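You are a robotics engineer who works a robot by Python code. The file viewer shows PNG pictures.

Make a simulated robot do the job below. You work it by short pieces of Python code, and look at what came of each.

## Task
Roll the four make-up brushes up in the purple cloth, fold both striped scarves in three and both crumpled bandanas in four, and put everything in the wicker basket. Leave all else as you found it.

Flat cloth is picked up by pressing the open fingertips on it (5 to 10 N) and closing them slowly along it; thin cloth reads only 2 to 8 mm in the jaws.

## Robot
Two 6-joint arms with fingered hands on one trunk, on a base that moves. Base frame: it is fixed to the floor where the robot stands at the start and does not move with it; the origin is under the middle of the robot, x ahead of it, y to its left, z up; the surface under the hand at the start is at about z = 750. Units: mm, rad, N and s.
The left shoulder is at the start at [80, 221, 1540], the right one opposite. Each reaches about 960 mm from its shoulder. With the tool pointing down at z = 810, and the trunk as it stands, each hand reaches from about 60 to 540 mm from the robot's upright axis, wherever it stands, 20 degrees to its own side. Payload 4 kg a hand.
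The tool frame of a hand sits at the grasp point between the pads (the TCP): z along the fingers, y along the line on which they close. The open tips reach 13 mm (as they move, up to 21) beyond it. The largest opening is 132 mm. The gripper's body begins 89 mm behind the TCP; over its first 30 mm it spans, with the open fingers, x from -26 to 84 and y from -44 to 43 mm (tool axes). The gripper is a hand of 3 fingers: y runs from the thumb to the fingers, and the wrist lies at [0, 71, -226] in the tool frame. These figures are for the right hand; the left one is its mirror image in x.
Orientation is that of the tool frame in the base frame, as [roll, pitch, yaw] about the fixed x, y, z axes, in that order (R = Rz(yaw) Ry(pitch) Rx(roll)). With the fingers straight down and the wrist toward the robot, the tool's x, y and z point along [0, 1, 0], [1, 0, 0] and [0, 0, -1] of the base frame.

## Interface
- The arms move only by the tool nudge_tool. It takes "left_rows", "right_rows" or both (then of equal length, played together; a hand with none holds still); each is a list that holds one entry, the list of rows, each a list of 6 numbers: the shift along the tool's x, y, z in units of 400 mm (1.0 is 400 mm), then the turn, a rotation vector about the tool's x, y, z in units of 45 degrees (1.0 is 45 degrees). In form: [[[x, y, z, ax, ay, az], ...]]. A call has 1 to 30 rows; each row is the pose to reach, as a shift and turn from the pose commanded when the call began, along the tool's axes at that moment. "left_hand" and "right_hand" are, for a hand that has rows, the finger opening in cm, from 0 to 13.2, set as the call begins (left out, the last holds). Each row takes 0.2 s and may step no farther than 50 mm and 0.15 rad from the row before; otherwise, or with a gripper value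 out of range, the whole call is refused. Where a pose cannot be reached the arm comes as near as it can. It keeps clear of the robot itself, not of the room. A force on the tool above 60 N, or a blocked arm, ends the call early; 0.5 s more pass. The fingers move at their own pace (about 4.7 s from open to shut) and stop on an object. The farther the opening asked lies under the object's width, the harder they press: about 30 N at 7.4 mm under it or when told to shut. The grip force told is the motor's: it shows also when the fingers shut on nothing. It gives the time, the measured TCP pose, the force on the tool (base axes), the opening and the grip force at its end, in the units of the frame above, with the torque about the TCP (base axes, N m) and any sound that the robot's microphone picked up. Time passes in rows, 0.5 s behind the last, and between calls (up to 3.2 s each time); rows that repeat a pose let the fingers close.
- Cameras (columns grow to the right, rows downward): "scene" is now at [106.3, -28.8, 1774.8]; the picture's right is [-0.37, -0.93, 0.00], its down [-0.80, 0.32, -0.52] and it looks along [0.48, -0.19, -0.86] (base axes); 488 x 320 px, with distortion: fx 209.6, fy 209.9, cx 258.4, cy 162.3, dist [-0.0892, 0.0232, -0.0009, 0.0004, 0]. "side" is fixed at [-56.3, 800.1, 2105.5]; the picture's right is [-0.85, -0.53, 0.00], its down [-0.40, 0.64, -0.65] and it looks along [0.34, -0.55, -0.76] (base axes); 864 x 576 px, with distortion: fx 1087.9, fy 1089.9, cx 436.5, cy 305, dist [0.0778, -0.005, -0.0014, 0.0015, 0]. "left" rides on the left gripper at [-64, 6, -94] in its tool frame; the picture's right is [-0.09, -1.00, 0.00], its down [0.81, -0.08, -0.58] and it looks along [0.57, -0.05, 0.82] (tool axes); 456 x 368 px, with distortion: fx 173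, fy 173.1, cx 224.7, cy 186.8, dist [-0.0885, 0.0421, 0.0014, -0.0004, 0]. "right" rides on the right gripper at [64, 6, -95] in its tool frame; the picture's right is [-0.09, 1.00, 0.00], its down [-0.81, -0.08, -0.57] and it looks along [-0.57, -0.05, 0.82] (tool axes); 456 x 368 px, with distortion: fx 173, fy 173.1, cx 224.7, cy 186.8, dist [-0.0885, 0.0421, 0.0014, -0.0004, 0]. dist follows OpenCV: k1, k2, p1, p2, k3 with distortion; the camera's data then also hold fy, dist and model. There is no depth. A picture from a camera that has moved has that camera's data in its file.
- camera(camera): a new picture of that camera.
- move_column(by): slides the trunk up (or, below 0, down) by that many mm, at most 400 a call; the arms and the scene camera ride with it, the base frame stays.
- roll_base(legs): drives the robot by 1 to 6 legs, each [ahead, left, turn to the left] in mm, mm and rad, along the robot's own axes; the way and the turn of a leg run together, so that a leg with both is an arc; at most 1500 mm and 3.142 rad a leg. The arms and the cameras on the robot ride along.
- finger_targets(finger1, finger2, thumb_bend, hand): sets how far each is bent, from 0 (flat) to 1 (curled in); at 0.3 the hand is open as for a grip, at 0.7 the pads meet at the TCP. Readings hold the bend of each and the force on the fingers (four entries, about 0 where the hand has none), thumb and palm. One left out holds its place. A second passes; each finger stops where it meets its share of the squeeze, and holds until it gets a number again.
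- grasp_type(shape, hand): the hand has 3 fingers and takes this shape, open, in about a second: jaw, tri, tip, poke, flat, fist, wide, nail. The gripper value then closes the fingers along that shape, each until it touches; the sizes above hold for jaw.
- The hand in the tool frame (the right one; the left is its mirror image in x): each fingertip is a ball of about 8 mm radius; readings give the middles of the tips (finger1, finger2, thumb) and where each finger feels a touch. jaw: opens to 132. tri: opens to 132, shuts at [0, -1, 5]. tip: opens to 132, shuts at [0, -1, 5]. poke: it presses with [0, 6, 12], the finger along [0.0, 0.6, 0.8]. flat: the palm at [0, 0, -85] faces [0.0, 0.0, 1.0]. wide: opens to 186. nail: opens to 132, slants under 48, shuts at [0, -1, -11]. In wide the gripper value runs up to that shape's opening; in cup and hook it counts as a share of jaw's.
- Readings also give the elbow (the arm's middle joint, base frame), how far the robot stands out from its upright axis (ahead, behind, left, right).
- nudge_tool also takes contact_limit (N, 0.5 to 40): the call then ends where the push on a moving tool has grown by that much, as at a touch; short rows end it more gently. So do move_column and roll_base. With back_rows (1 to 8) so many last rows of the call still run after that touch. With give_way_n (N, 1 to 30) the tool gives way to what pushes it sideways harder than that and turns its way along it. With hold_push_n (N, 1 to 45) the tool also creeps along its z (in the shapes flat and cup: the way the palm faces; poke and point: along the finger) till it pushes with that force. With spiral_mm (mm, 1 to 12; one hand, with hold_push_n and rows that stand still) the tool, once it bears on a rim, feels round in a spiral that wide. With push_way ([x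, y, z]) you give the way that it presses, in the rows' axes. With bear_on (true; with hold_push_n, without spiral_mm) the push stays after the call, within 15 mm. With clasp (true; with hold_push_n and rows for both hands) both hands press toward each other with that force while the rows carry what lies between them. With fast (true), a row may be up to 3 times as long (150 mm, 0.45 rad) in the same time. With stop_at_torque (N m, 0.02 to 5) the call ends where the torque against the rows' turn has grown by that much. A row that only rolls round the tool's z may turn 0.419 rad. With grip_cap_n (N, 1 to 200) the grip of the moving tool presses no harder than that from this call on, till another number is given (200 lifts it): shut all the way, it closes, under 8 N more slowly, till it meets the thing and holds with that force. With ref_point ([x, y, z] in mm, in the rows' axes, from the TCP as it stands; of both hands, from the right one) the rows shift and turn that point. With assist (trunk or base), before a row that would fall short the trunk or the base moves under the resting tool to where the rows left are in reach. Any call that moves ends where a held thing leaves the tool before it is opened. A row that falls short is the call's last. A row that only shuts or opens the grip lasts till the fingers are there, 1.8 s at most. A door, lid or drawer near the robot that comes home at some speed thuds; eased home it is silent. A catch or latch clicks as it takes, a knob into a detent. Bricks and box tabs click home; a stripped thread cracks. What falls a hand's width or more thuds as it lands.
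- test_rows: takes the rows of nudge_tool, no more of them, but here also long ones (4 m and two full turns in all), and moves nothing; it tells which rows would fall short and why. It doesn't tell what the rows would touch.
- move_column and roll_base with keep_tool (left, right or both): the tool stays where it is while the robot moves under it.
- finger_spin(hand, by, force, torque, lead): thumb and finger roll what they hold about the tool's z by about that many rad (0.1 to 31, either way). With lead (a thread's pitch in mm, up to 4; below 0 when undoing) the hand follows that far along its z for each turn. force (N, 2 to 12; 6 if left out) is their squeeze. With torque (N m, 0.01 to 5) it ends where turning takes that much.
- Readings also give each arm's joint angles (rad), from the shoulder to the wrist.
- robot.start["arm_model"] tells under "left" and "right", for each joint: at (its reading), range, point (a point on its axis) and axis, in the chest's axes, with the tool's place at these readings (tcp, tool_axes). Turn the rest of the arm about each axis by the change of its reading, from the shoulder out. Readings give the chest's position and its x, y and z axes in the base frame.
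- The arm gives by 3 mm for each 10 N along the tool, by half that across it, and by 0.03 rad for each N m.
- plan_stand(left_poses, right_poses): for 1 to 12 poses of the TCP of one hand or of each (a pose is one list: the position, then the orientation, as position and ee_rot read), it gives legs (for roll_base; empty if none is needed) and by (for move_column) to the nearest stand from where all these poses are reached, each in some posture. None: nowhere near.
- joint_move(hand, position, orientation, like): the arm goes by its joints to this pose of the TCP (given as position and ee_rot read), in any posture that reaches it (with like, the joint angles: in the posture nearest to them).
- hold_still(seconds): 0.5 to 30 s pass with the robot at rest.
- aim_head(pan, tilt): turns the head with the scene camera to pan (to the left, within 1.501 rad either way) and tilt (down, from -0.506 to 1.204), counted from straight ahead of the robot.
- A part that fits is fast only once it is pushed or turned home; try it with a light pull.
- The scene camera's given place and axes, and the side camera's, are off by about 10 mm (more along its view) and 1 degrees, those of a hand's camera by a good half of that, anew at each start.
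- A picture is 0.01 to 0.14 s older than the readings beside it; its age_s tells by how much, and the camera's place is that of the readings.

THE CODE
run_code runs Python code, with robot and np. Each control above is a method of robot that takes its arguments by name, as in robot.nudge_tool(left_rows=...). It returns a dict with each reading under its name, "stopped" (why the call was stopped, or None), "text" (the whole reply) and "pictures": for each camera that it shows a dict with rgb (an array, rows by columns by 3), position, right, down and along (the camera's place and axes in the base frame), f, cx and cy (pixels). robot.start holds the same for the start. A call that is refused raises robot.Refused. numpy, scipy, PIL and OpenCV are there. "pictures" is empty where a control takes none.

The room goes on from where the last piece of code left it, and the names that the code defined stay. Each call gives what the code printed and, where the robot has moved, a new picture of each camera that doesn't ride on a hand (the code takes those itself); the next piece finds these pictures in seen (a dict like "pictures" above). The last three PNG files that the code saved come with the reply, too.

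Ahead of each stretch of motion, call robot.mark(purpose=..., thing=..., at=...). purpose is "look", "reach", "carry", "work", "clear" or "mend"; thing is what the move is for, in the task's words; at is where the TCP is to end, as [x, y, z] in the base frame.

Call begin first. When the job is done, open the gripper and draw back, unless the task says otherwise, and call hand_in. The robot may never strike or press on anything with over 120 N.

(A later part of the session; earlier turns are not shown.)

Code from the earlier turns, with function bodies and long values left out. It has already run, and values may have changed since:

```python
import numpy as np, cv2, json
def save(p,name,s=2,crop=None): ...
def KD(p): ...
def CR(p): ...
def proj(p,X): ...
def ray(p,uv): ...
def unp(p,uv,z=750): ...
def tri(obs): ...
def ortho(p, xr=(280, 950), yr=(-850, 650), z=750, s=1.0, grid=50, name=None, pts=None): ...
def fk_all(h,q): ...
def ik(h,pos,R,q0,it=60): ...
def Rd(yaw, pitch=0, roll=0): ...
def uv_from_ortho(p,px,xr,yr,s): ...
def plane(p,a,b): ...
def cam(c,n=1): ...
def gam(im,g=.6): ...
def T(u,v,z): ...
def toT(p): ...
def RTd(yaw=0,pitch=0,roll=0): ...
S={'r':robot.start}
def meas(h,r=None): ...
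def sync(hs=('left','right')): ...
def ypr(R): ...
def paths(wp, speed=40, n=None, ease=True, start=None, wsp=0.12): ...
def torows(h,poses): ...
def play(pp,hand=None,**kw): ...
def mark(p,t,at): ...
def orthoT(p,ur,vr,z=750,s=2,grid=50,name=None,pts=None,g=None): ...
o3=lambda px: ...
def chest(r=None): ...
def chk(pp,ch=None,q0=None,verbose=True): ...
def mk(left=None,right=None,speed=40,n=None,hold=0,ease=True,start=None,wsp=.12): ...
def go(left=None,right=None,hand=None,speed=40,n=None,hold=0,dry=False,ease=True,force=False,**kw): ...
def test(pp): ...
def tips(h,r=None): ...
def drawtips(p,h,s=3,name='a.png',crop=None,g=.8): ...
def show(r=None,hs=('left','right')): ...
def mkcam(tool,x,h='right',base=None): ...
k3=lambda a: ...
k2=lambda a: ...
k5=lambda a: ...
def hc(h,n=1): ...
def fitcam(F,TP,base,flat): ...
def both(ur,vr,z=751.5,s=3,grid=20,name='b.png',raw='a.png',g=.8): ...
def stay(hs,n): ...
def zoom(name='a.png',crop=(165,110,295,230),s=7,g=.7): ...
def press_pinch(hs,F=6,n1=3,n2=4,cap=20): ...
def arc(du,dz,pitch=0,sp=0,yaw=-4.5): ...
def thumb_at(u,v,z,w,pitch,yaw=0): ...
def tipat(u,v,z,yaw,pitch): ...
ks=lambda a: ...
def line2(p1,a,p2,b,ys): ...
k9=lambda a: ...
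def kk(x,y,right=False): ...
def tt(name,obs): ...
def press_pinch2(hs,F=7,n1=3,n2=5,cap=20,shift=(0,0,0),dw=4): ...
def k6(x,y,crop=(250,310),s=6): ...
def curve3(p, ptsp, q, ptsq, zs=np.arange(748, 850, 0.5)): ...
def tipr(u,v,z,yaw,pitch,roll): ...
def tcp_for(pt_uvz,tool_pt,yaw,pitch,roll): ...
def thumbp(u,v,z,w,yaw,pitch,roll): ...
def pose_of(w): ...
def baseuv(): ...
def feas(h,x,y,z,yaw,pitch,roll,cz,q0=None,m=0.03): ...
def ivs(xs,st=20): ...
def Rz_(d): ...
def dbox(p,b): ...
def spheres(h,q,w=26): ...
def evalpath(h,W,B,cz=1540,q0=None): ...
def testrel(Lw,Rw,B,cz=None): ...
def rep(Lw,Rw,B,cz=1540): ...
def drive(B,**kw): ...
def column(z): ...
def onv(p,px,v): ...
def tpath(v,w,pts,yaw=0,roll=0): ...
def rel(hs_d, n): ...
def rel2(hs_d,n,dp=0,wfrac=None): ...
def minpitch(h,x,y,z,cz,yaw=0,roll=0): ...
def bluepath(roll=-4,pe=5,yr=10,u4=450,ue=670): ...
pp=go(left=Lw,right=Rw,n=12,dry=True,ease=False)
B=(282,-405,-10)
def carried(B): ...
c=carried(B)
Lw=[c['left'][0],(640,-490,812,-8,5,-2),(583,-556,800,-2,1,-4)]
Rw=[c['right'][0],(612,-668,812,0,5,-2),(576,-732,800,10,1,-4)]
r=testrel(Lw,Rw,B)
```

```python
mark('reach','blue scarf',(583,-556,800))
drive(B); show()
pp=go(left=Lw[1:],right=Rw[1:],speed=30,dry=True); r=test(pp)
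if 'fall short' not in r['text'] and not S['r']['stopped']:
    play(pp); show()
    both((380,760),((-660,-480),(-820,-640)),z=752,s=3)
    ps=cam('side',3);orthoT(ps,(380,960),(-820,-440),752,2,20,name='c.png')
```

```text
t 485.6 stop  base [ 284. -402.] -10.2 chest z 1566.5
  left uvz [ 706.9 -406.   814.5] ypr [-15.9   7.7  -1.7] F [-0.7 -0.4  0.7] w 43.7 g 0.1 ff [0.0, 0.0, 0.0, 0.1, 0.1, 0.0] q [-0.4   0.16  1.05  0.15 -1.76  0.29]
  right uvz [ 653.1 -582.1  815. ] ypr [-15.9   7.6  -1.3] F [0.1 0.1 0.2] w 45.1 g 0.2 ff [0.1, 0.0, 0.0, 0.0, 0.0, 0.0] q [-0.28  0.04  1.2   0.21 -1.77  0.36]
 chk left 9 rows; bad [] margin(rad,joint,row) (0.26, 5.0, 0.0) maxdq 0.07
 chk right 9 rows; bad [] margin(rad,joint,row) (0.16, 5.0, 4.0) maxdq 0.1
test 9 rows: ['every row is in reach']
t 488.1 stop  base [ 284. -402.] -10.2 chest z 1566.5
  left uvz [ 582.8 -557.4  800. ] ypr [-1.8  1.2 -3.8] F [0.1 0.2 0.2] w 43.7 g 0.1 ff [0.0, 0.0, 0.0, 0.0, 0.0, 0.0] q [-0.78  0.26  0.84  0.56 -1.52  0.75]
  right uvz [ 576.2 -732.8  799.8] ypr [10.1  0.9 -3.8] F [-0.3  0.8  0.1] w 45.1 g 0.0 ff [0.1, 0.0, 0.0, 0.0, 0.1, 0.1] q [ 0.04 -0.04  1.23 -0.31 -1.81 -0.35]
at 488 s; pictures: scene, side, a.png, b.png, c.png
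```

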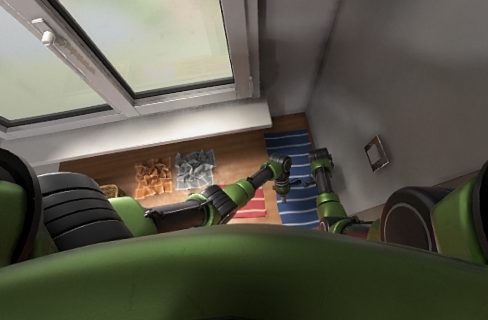

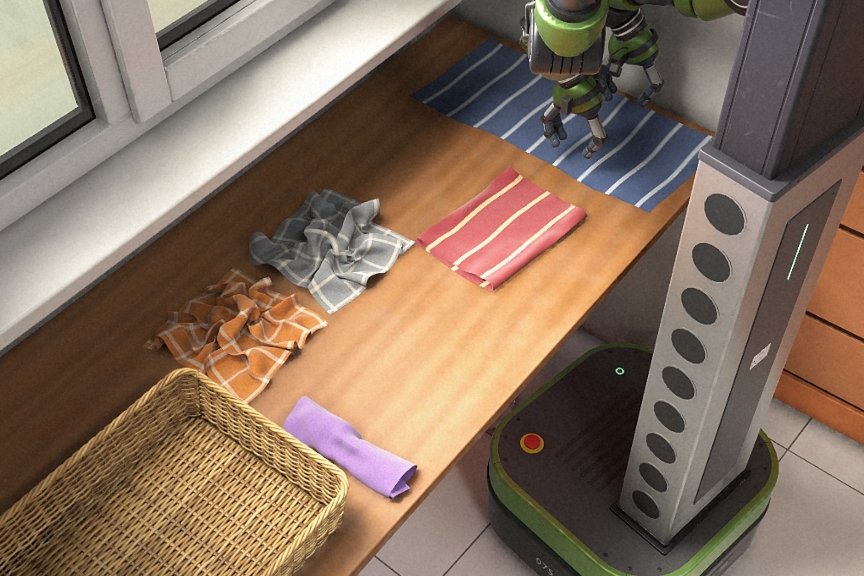

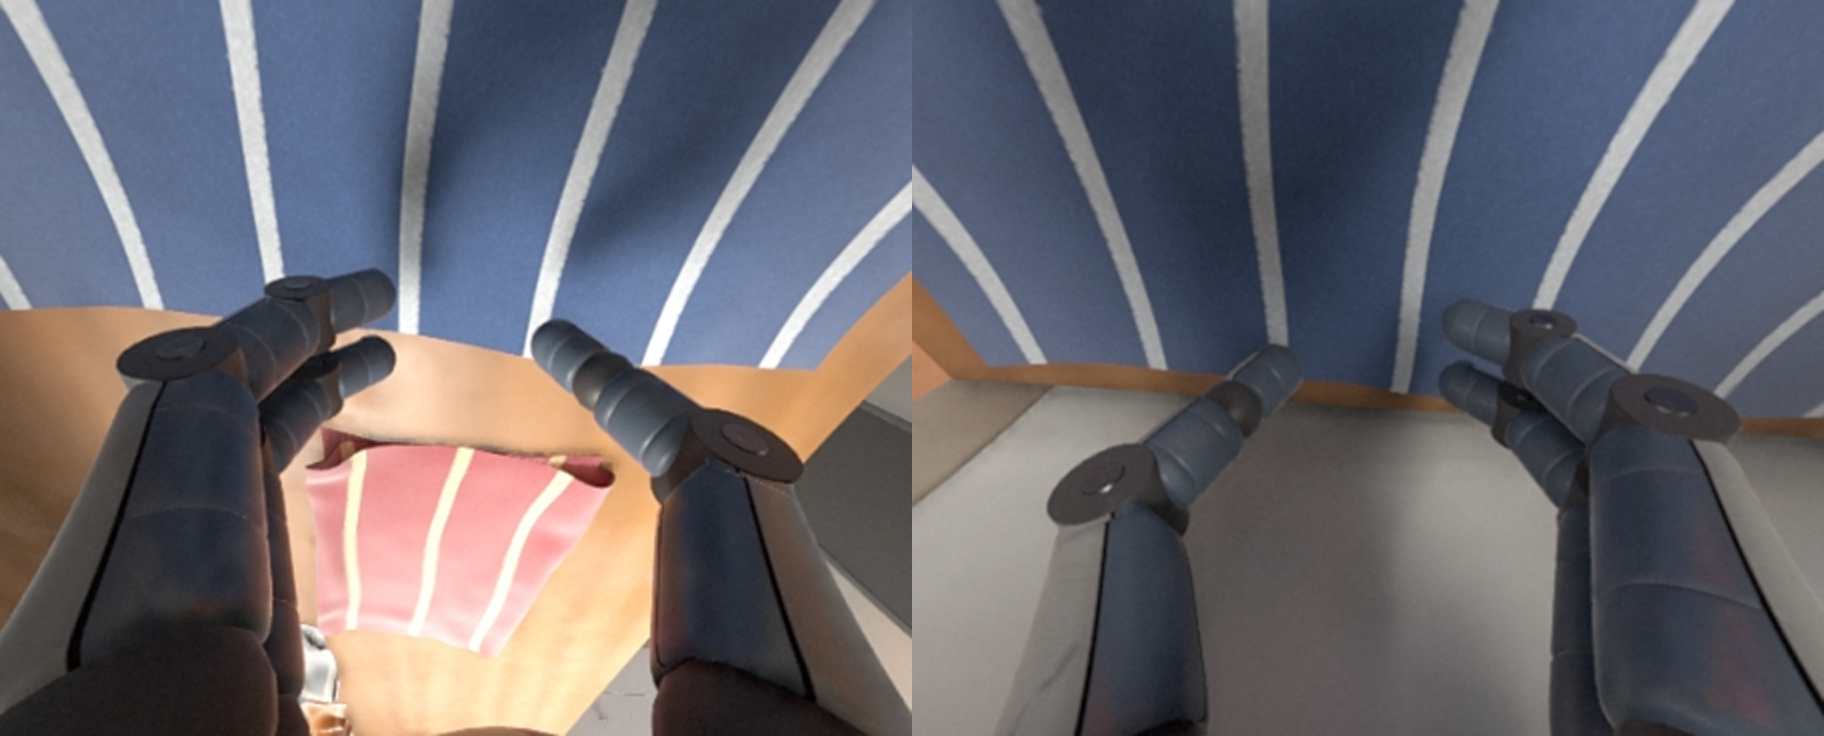

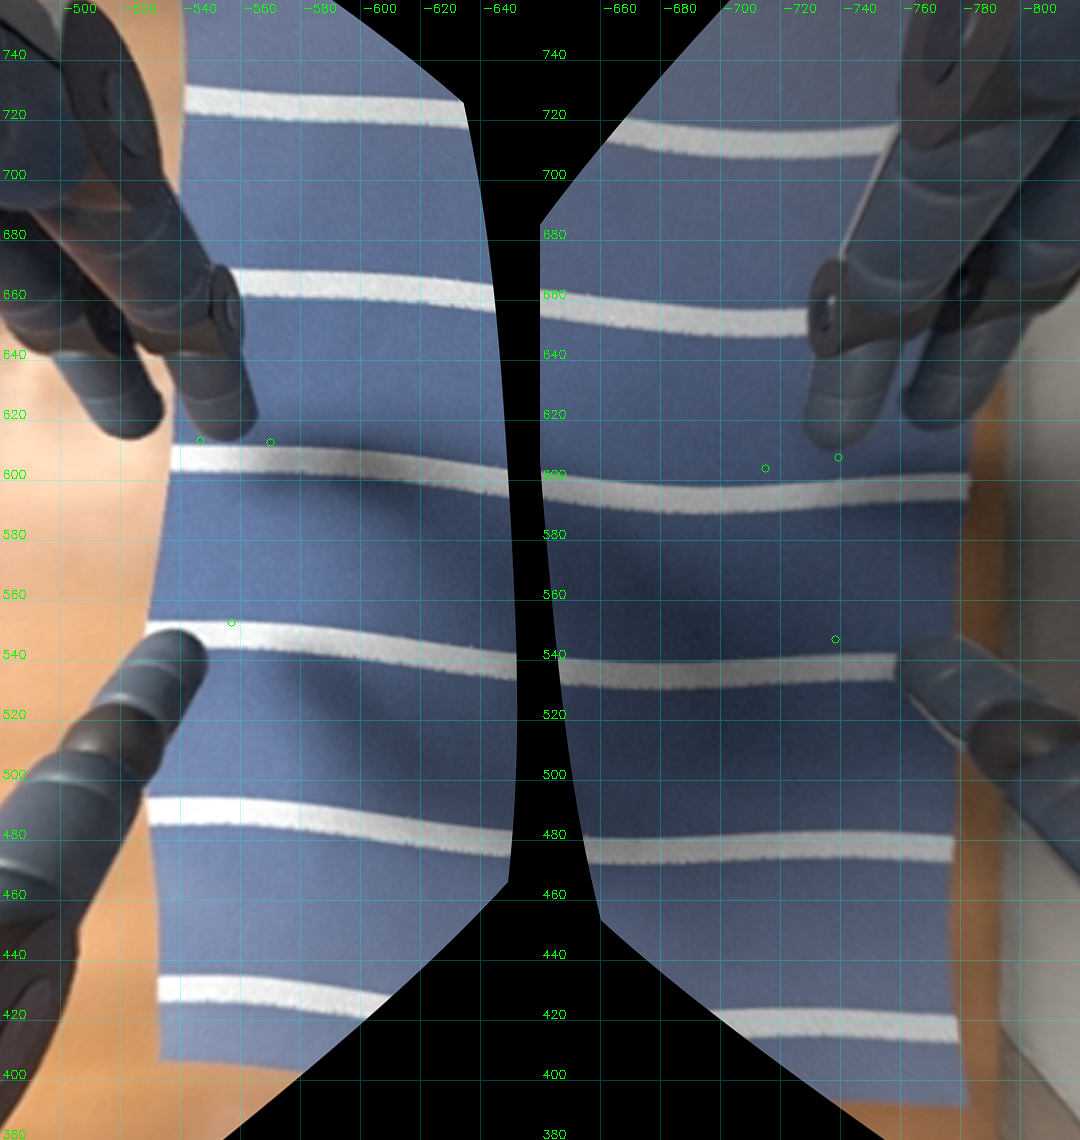

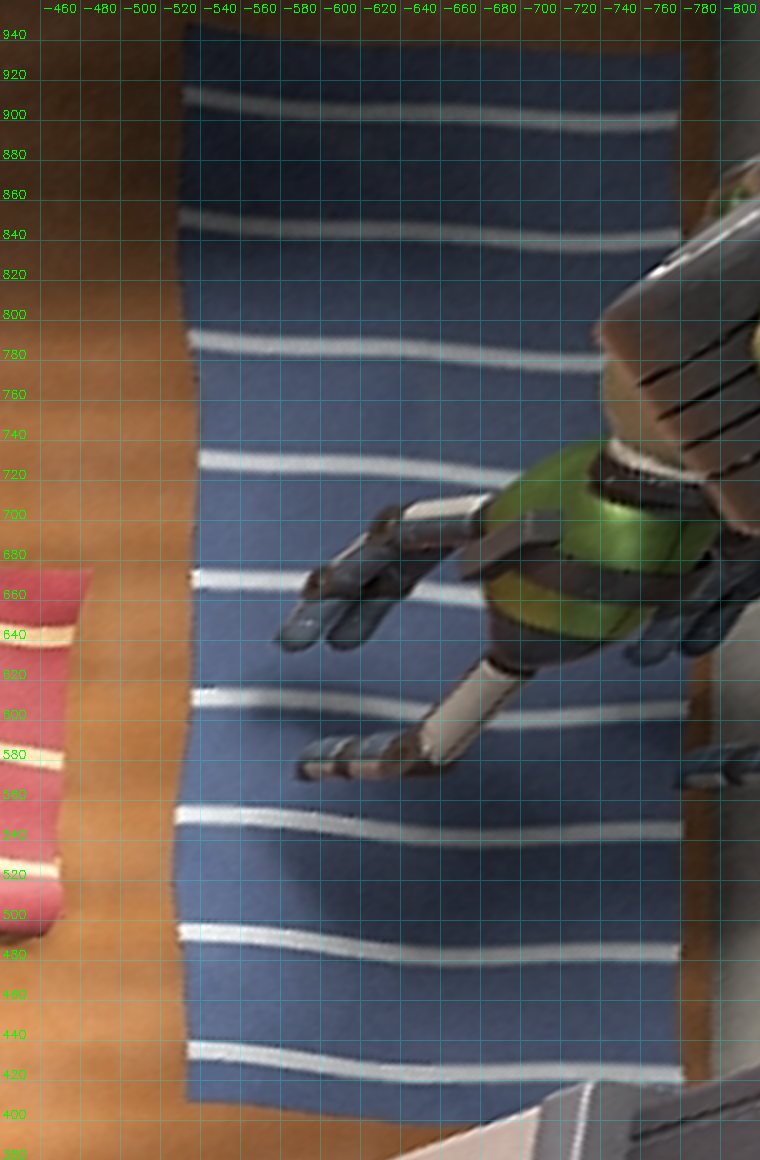

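```python
pp=go(left=[(583,-557.5,767,-2,1,-3)],right=[(574,-734,767,9,1,-3.5)],speed=12,dry=True); r=test(pp)
if 'fall short' not in r['text']:
    mark('reach','blue scarf',(583,-557,766))
    play(pp)
    press_pinch(['left','right'],F=7,n1=3,n2=9)
    both((440,720),((-660,-480),(-820,-640)),z=752,s=3)
    ps=cam('side',3);save(ps,'c.png',6,(480,40,740,230))
    print(S['r']['left_fingertips'],S['r']['right_fingertips'])
```

```text
chk left 5 rows; bad [] margin(rad,joint,row) (0.4, 3.0, 4.0) maxdq 0.11
 chk right 5 rows; bad [] margin(rad,joint,row) (0.21, 5.0, 0.0) maxdq 0.05
test 5 rows: ['every row is in reach']
t 496.4 stop  base [ 284. -402.] -10.2 chest z 1566.6
  left uvz [ 583.2 -560.4  765. ] ypr [-1.7  1.2 -3.2] F [-0.9 -1.8  8. ] w 0.0 g 19.6 ff [0.0, 0.7, 0.0, 0.0, 0.0, 0.0] q [-0.78  0.44  0.43  0.57 -1.32  0.63]
  right uvz [ 574.7 -733.8  765.8] ypr [ 9.1  0.9 -3.3] F [-0.8  2.1  7.1] w 0.0 g 19.6 ff [0.0, 0.0, 0.0, 0.1, 2.5, 0.1] q [ 0.06  0.02  1.04 -0.29 -1.69 -0.31]
  extra {'left_mean force': [-1.57, -2.6, 6.9], 'left_touch': [None, [15.6, 1.0, 14.1], None], 'right_mean force': [-0.62, 2.78, 6.41], 'right_touch': [None, None, [3.1, -8.3, 12.8]]}
[[-12.3, 3.2, 5.3], [11.8, 3.5, 4.6], [0.7, -9.3, 3.2]] [[11.4, 2.6, 3.7], [-12.3, 0.9, 5.4], [0.0, -9.5, 5.3]]
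at 496 s; pictures: scene, side, a.png, b.png, c.png
```

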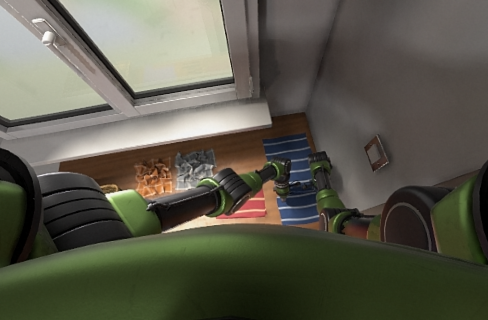

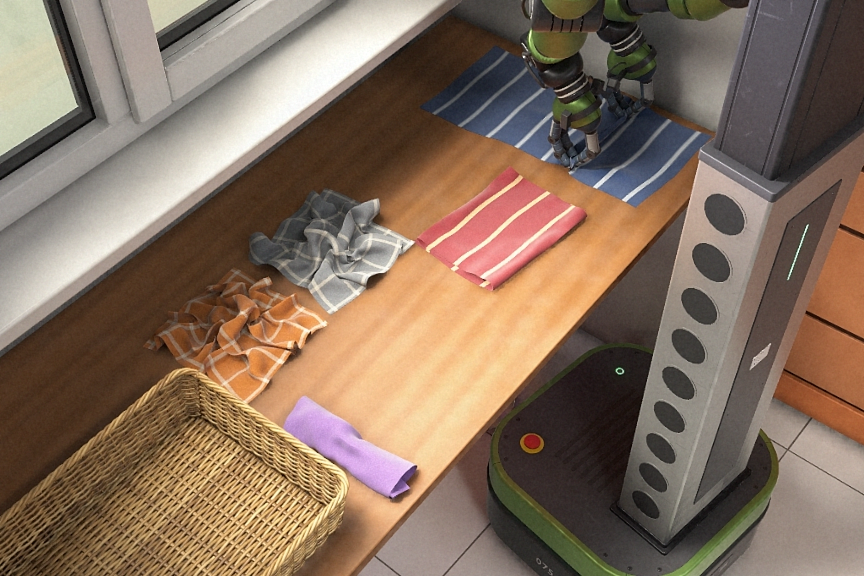

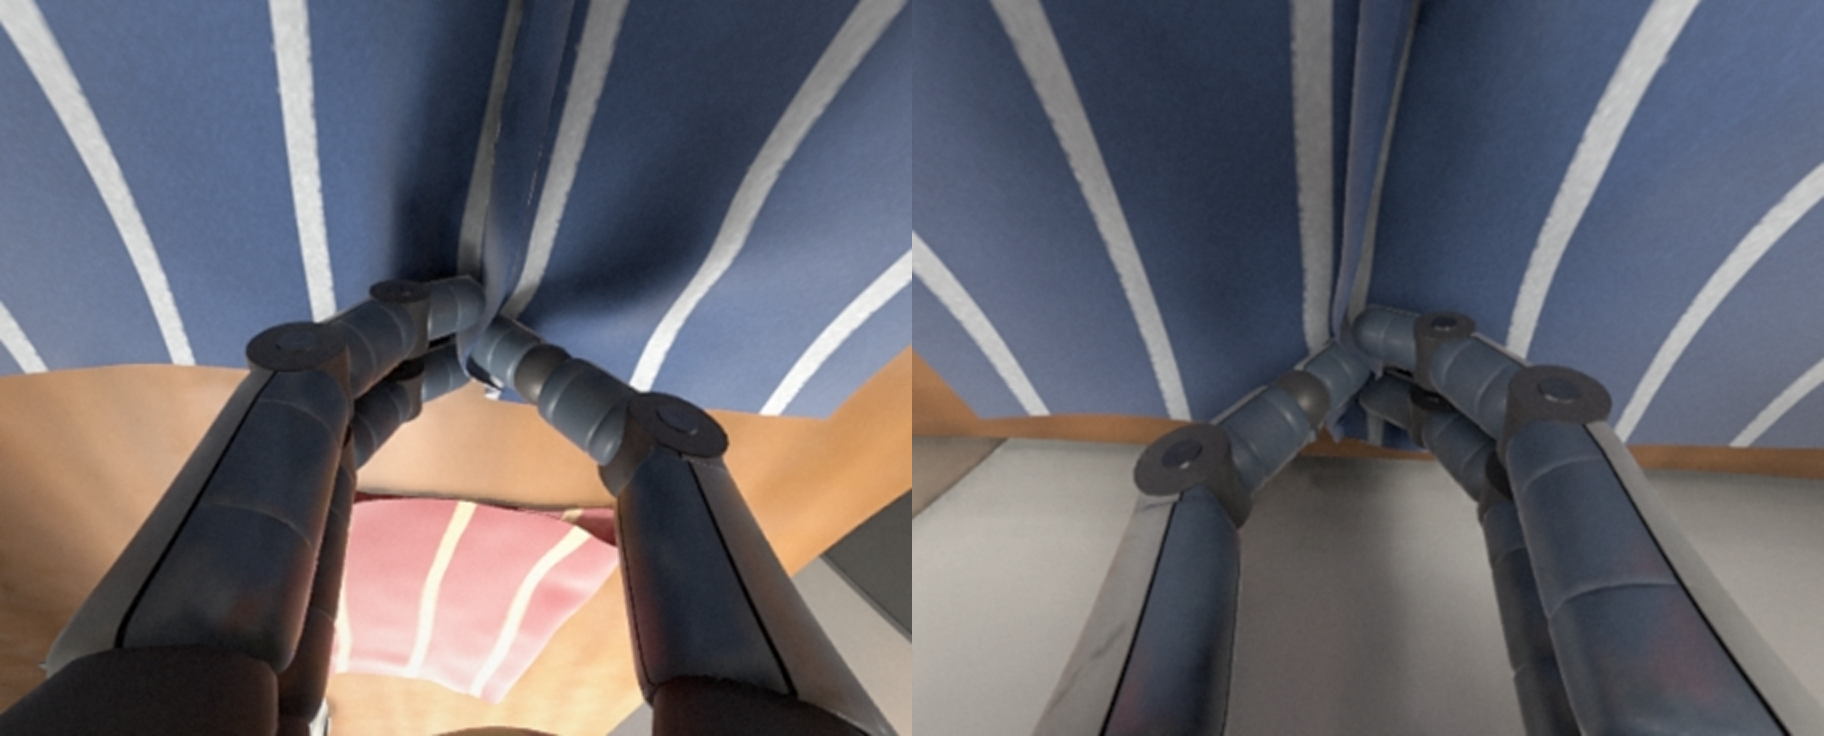

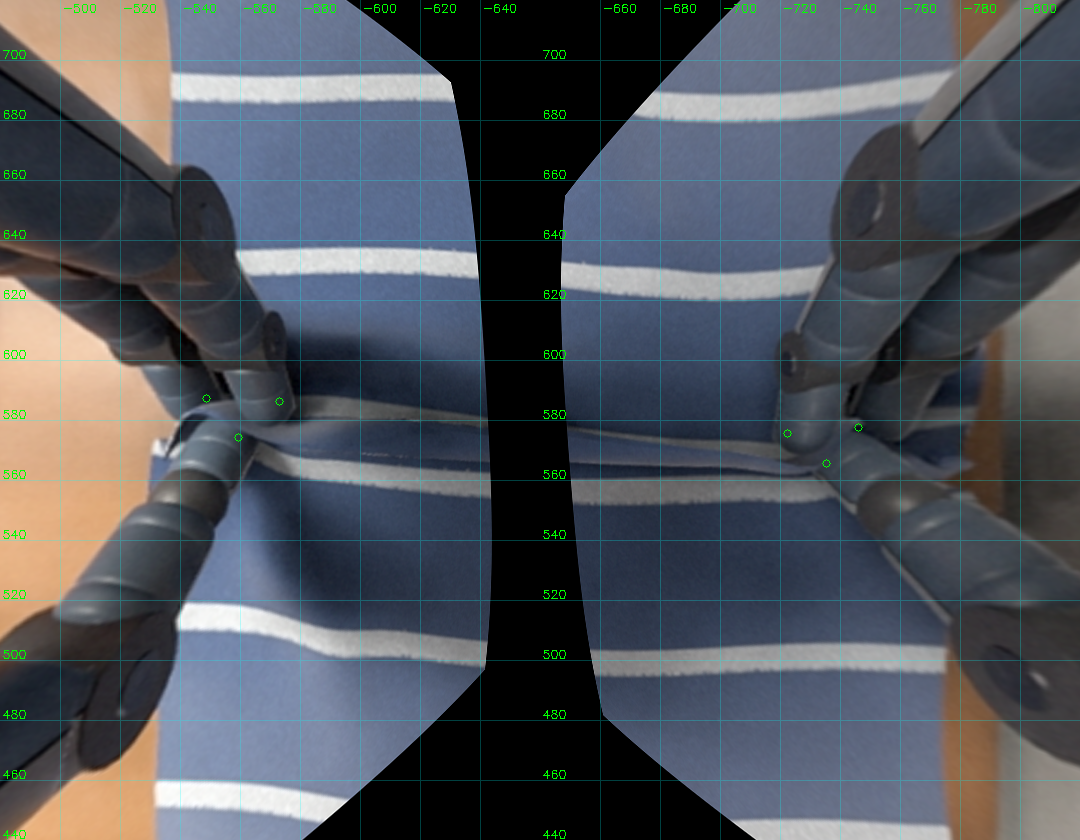

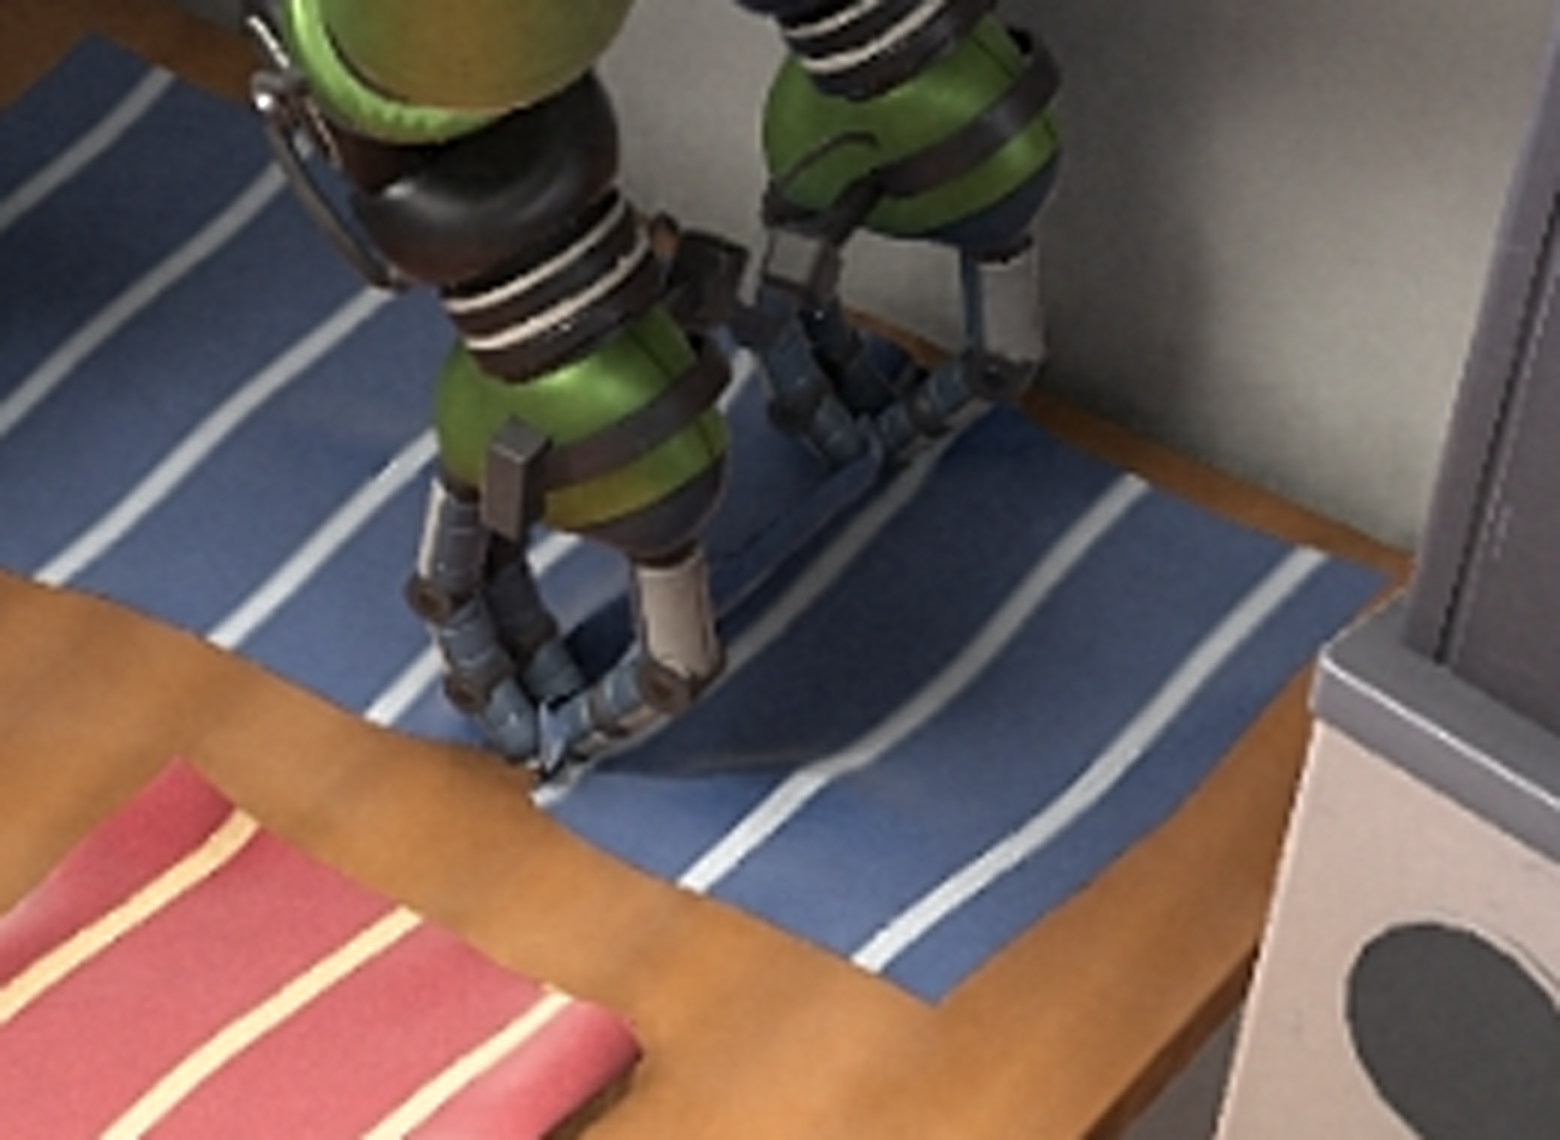

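```python
W=[(583,-559,790,3),(578,-553,860,10),(555,-543,920,17),(505,-537,936,18),(450,-535,936,15)]
Lw=[(u,v,z,-2,p,-3.5) for u,v,z,p in W]
Rw=[(u-8,v-174.5,z,9,p,-3.5) for u,v,z,p in W]
b,hd=baseuv(); rep(Lw,Rw,(b[0],b[1],hd),1566)
pp=go(left=Lw,right=Rw,speed=25,dry=True); r=test(pp)
if 'fall short' not in r['text']:
    mark('work','blue scarf',(450,-535,936))
    play({h:pp[h][:3] for h in pp}); show()
    if min(S['r']['left_grasp_force'],S['r']['right_grasp_force'])>15:
        play({h:pp[h][3:] for h in pp}); show()
    both((400,740),((-660,-480),(-820,-640)),z=752,s=3)
    ps=cam('side',3);save(ps,'c.png',6,(480,40,740,250))
```

```text
left ok 11111 mg [0.55, 0.37, 0.29, 0.3, 0.34] clear []
  right ok 11111 mg [0.26, 0.15, 0.13, 0.17, 0.2] clear [(29, 'body'), (35, 'body'), (34, 'wr'), (37, 'wr'), (35, 'body')]
 chk left 13 rows; bad [] margin(rad,joint,row) (0.28, 5.0, 8.0) maxdq 0.26
 chk right 13 rows; bad [] margin(rad,joint,row) (0.12, 5.0, 6.0) maxdq 0.15
test 13 rows: ['every row is in reach']
t 497.5 stop  base [ 284. -402.] -10.2 chest z 1566.5
  left uvz [ 582.7 -557.4  816.5] ypr [-2.2  5.3 -3.4] F [-1.2 -3.9 -1.2] w 0.0 g 19.9 ff [0.0, 0.0, 0.0, 0.1, 0.0, 0.1] q [-0.81  0.2   1.01  0.51 -1.55  0.83]
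  right uvz [ 573.7 -731.8  816.4] ypr [ 8.8  5.7 -3.5] F [-0.4  4.5  0.5] w 0.0 g 20.1 ff [0.0, 0.0, 0.0, 0.0, 0.1, 0.0] q [ 0.06 -0.13  1.38 -0.29 -1.8  -0.35]
t 500.0 stop  base [ 284. -402.] -10.2 chest z 1566.5
  left uvz [ 449.6 -534.1  936.8] ypr [-2.1 14.8 -3.2] F [-0.5 -4.2  1. ] w 0.0 g 20.0 ff [0.0, 0.0, 0.0, 0.0, 0.1, 0.1] q [-1.22 -0.14  1.77  0.44 -1.68  1.38]
  right uvz [ 440.8 -708.   935.6] ypr [ 8.7 15.3 -3.5] F [0.5 3.8 0.9] w 0.0 g 20.0 ff [0.0, 0.0, 0.0, 0.1, 0.0, 0.0] q [ 0.2  -0.66  2.12 -0.3  -1.79 -0.51]
at 502 s; pictures: scene, side, a.png, b.png, c.png
```

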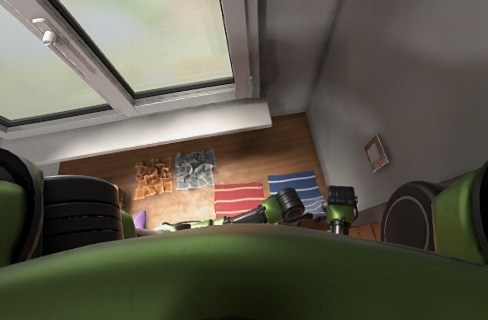

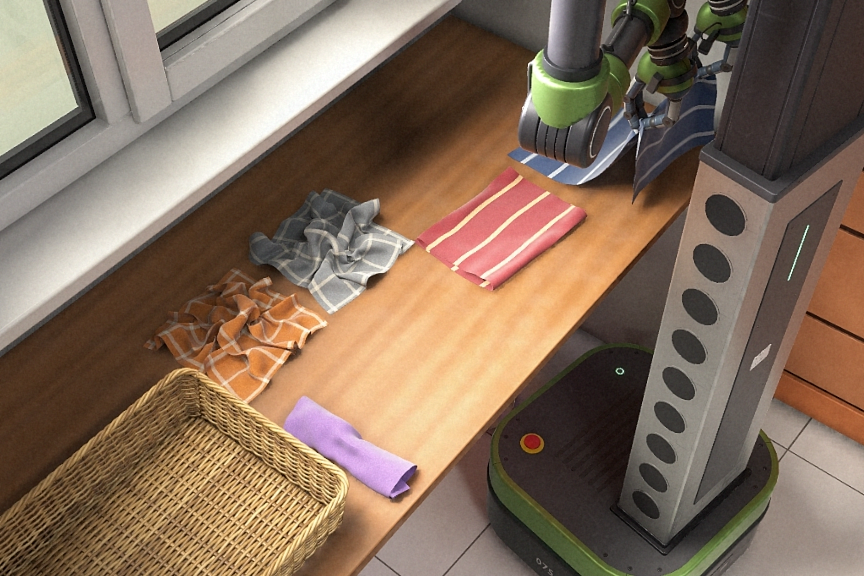

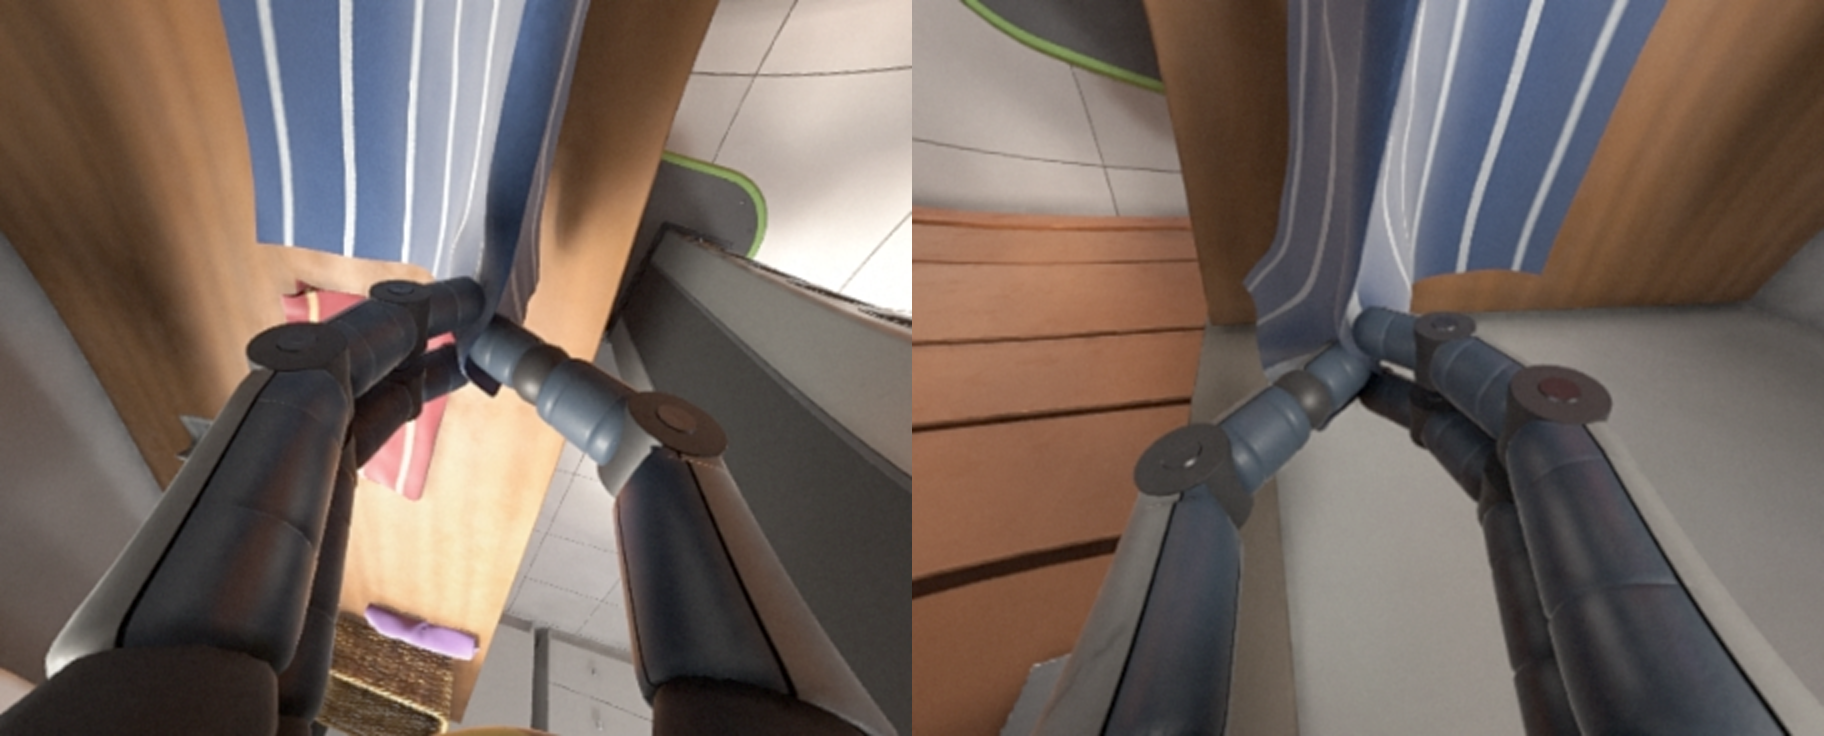

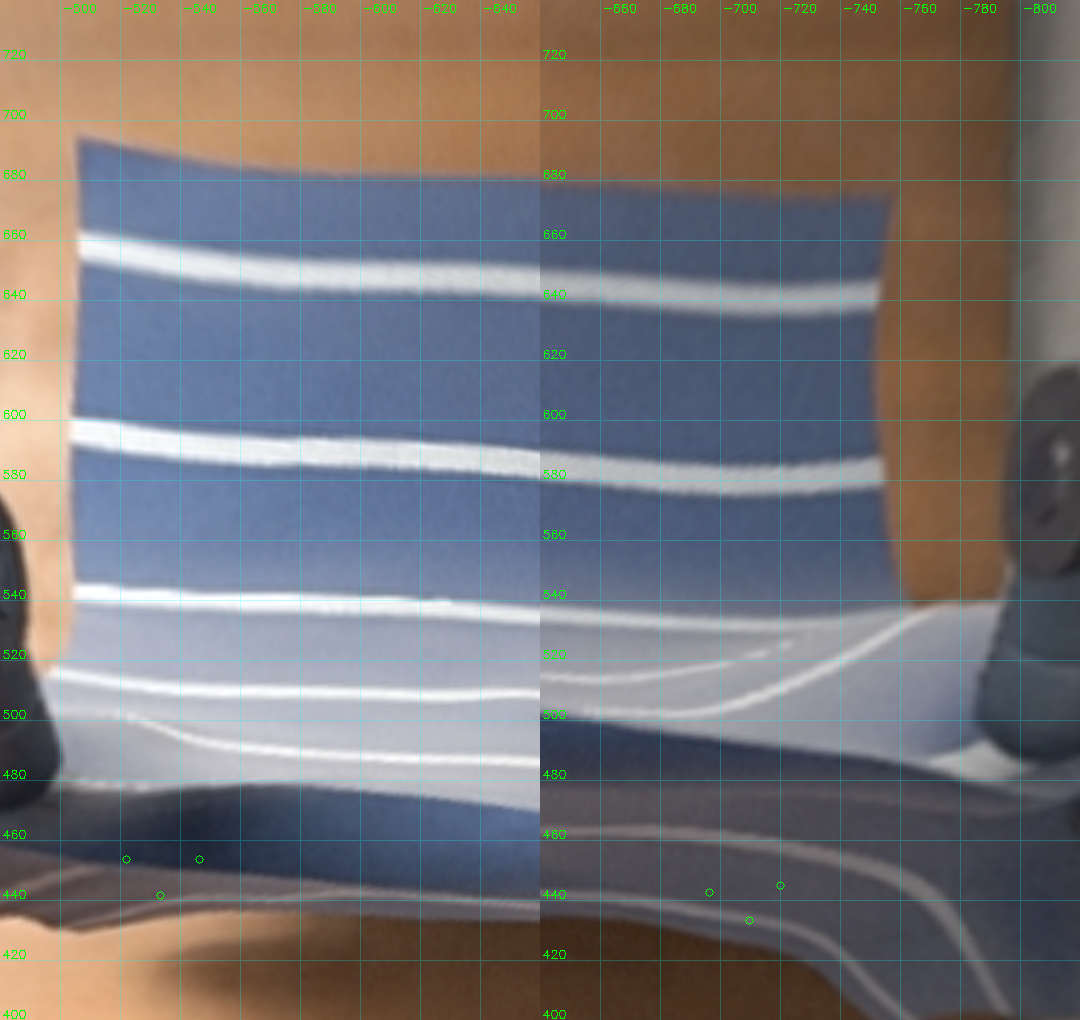

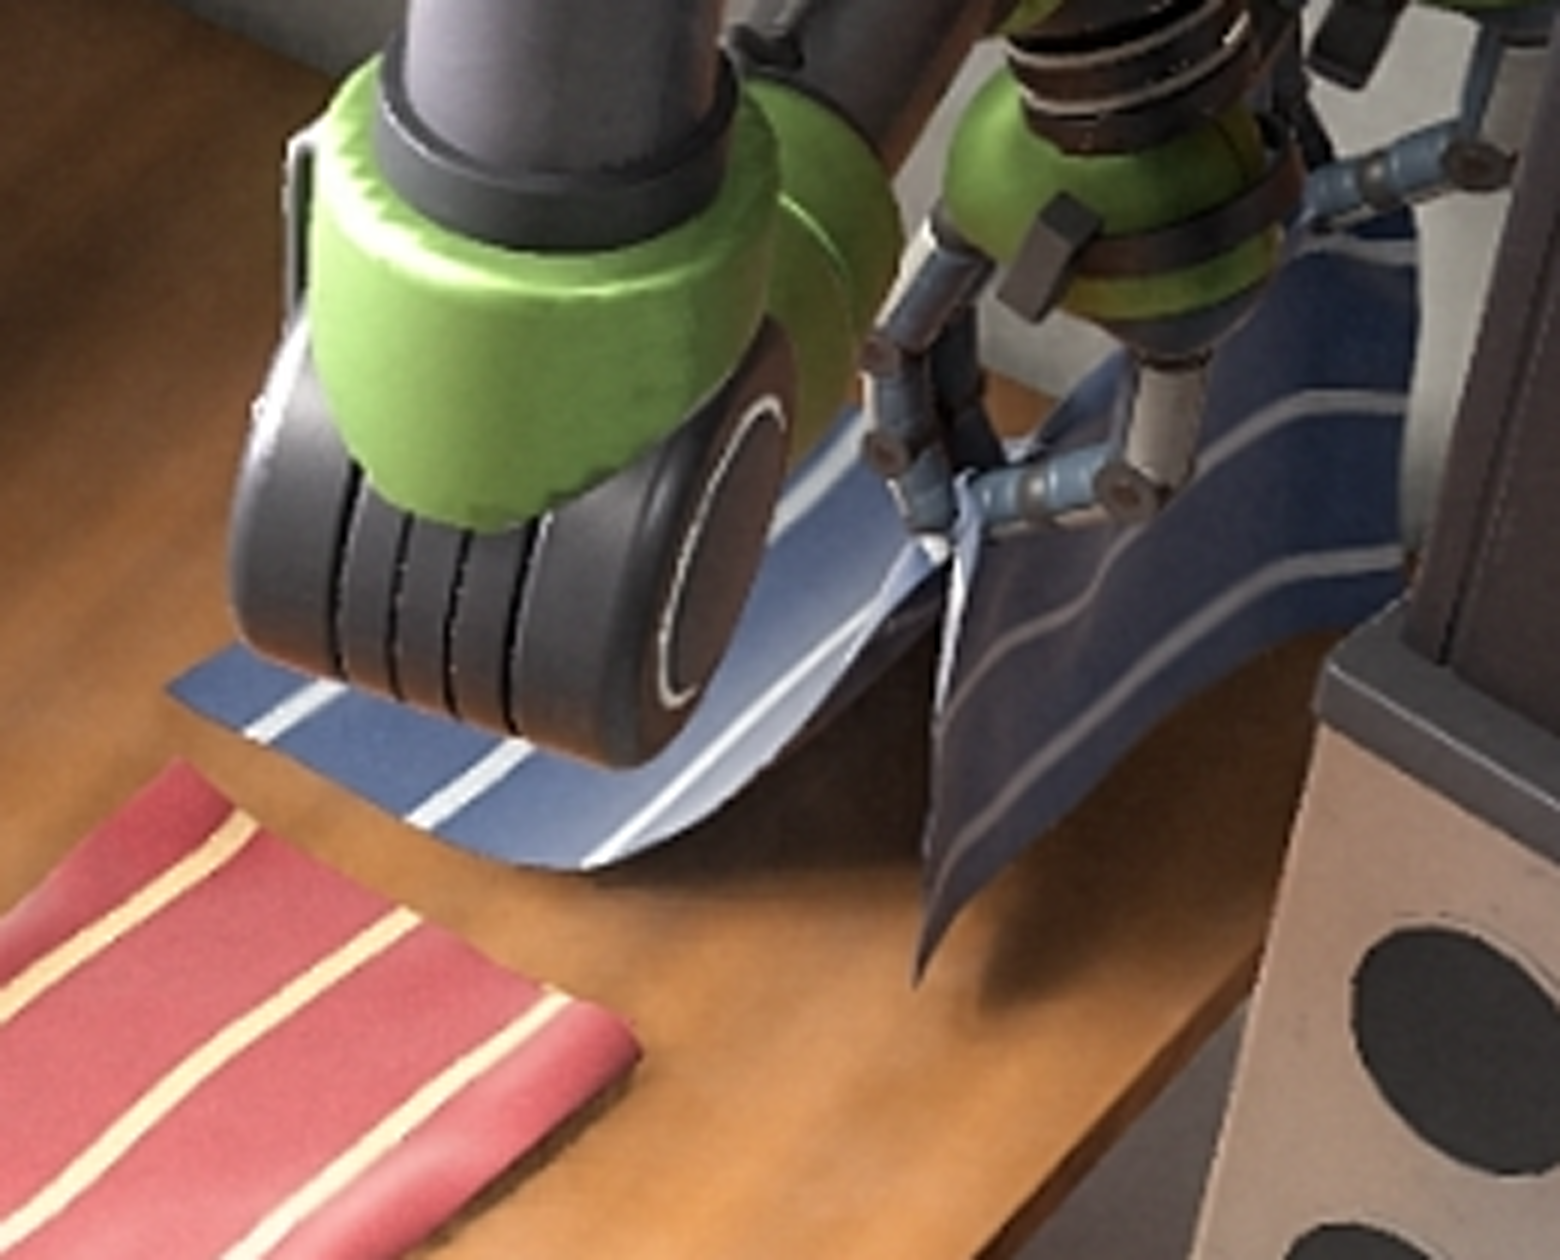

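```python
W=[(497,-534,935,17),(530,-533,905,16),(590,-532,845,10),(630,-531,805,5),(657,-531,778,1)]
Lw=[(u,v,z,-3,p,-3.5) for u,v,z,p in W]
Rw=[(u-11-min(i,2),v-173,z,8,p,-3.5) for i,(u,v,z,p) in enumerate(W)]
b,hd=baseuv(); rep(Lw,Rw,(b[0],b[1],hd),1566)
pp=go(left=Lw,right=Rw,speed=20,dry=True); r=test(pp)
if 'fall short' not in r['text']:
    mark('work','blue scarf',(657,-531,778))
    play(pp); show()
    both((440,740),((-660,-480),(-820,-640)),z=756,s=3)
    ps=cam('side',3);save(ps,'c.png',6,(480,60,740,250))
```

```text
left ok 11110 mg [0.29, 0.33, 0.38, 0.45, 0.27] clear []
  right ok 11111 mg [0.16, 0.17, 0.17, 0.22, 0.3] clear [(41, 'wr'), (48, 'wr'), (52, 'sh'), (52, 'sh'), (49, 'el')]
 chk left 16 rows; bad [(15, 5, np.float64(0.0))] margin(rad,joint,row) (0.26, 3.0, 15.0) maxdq 0.3
 chk right 16 rows; bad [] margin(rad,joint,row) (0.15, 5.0, 3.0) maxdq 0.16
test 16 rows: ['every row is in reach']
t 505.5 stop  base [ 284. -402.] -10.2 chest z 1566.4
  left uvz [ 656.1 -530.2  777.9] ypr [-3.4  1.1 -3.4] F [-0.9 -4.2  0.3] w 0.0 g 20.2 ff [0.1, 0.0, 0.1, 0.1, 0.1, 0.0] q [-0.61  0.59  0.19  0.48 -1.32  0.46]
  right uvz [ 643.3 -704.   778.5] ypr [ 8.   1.1 -3.7] F [-0.2  3.8  0. ] w 0.0 g 19.5 ff [0.0, 0.0, 0.0, 0.0, 0.1, 0.0] q [-0.06  0.18  0.88 -0.22 -1.72 -0.19]
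at 506 s; pictures: scene, side, a.png, b.png, c.png
```

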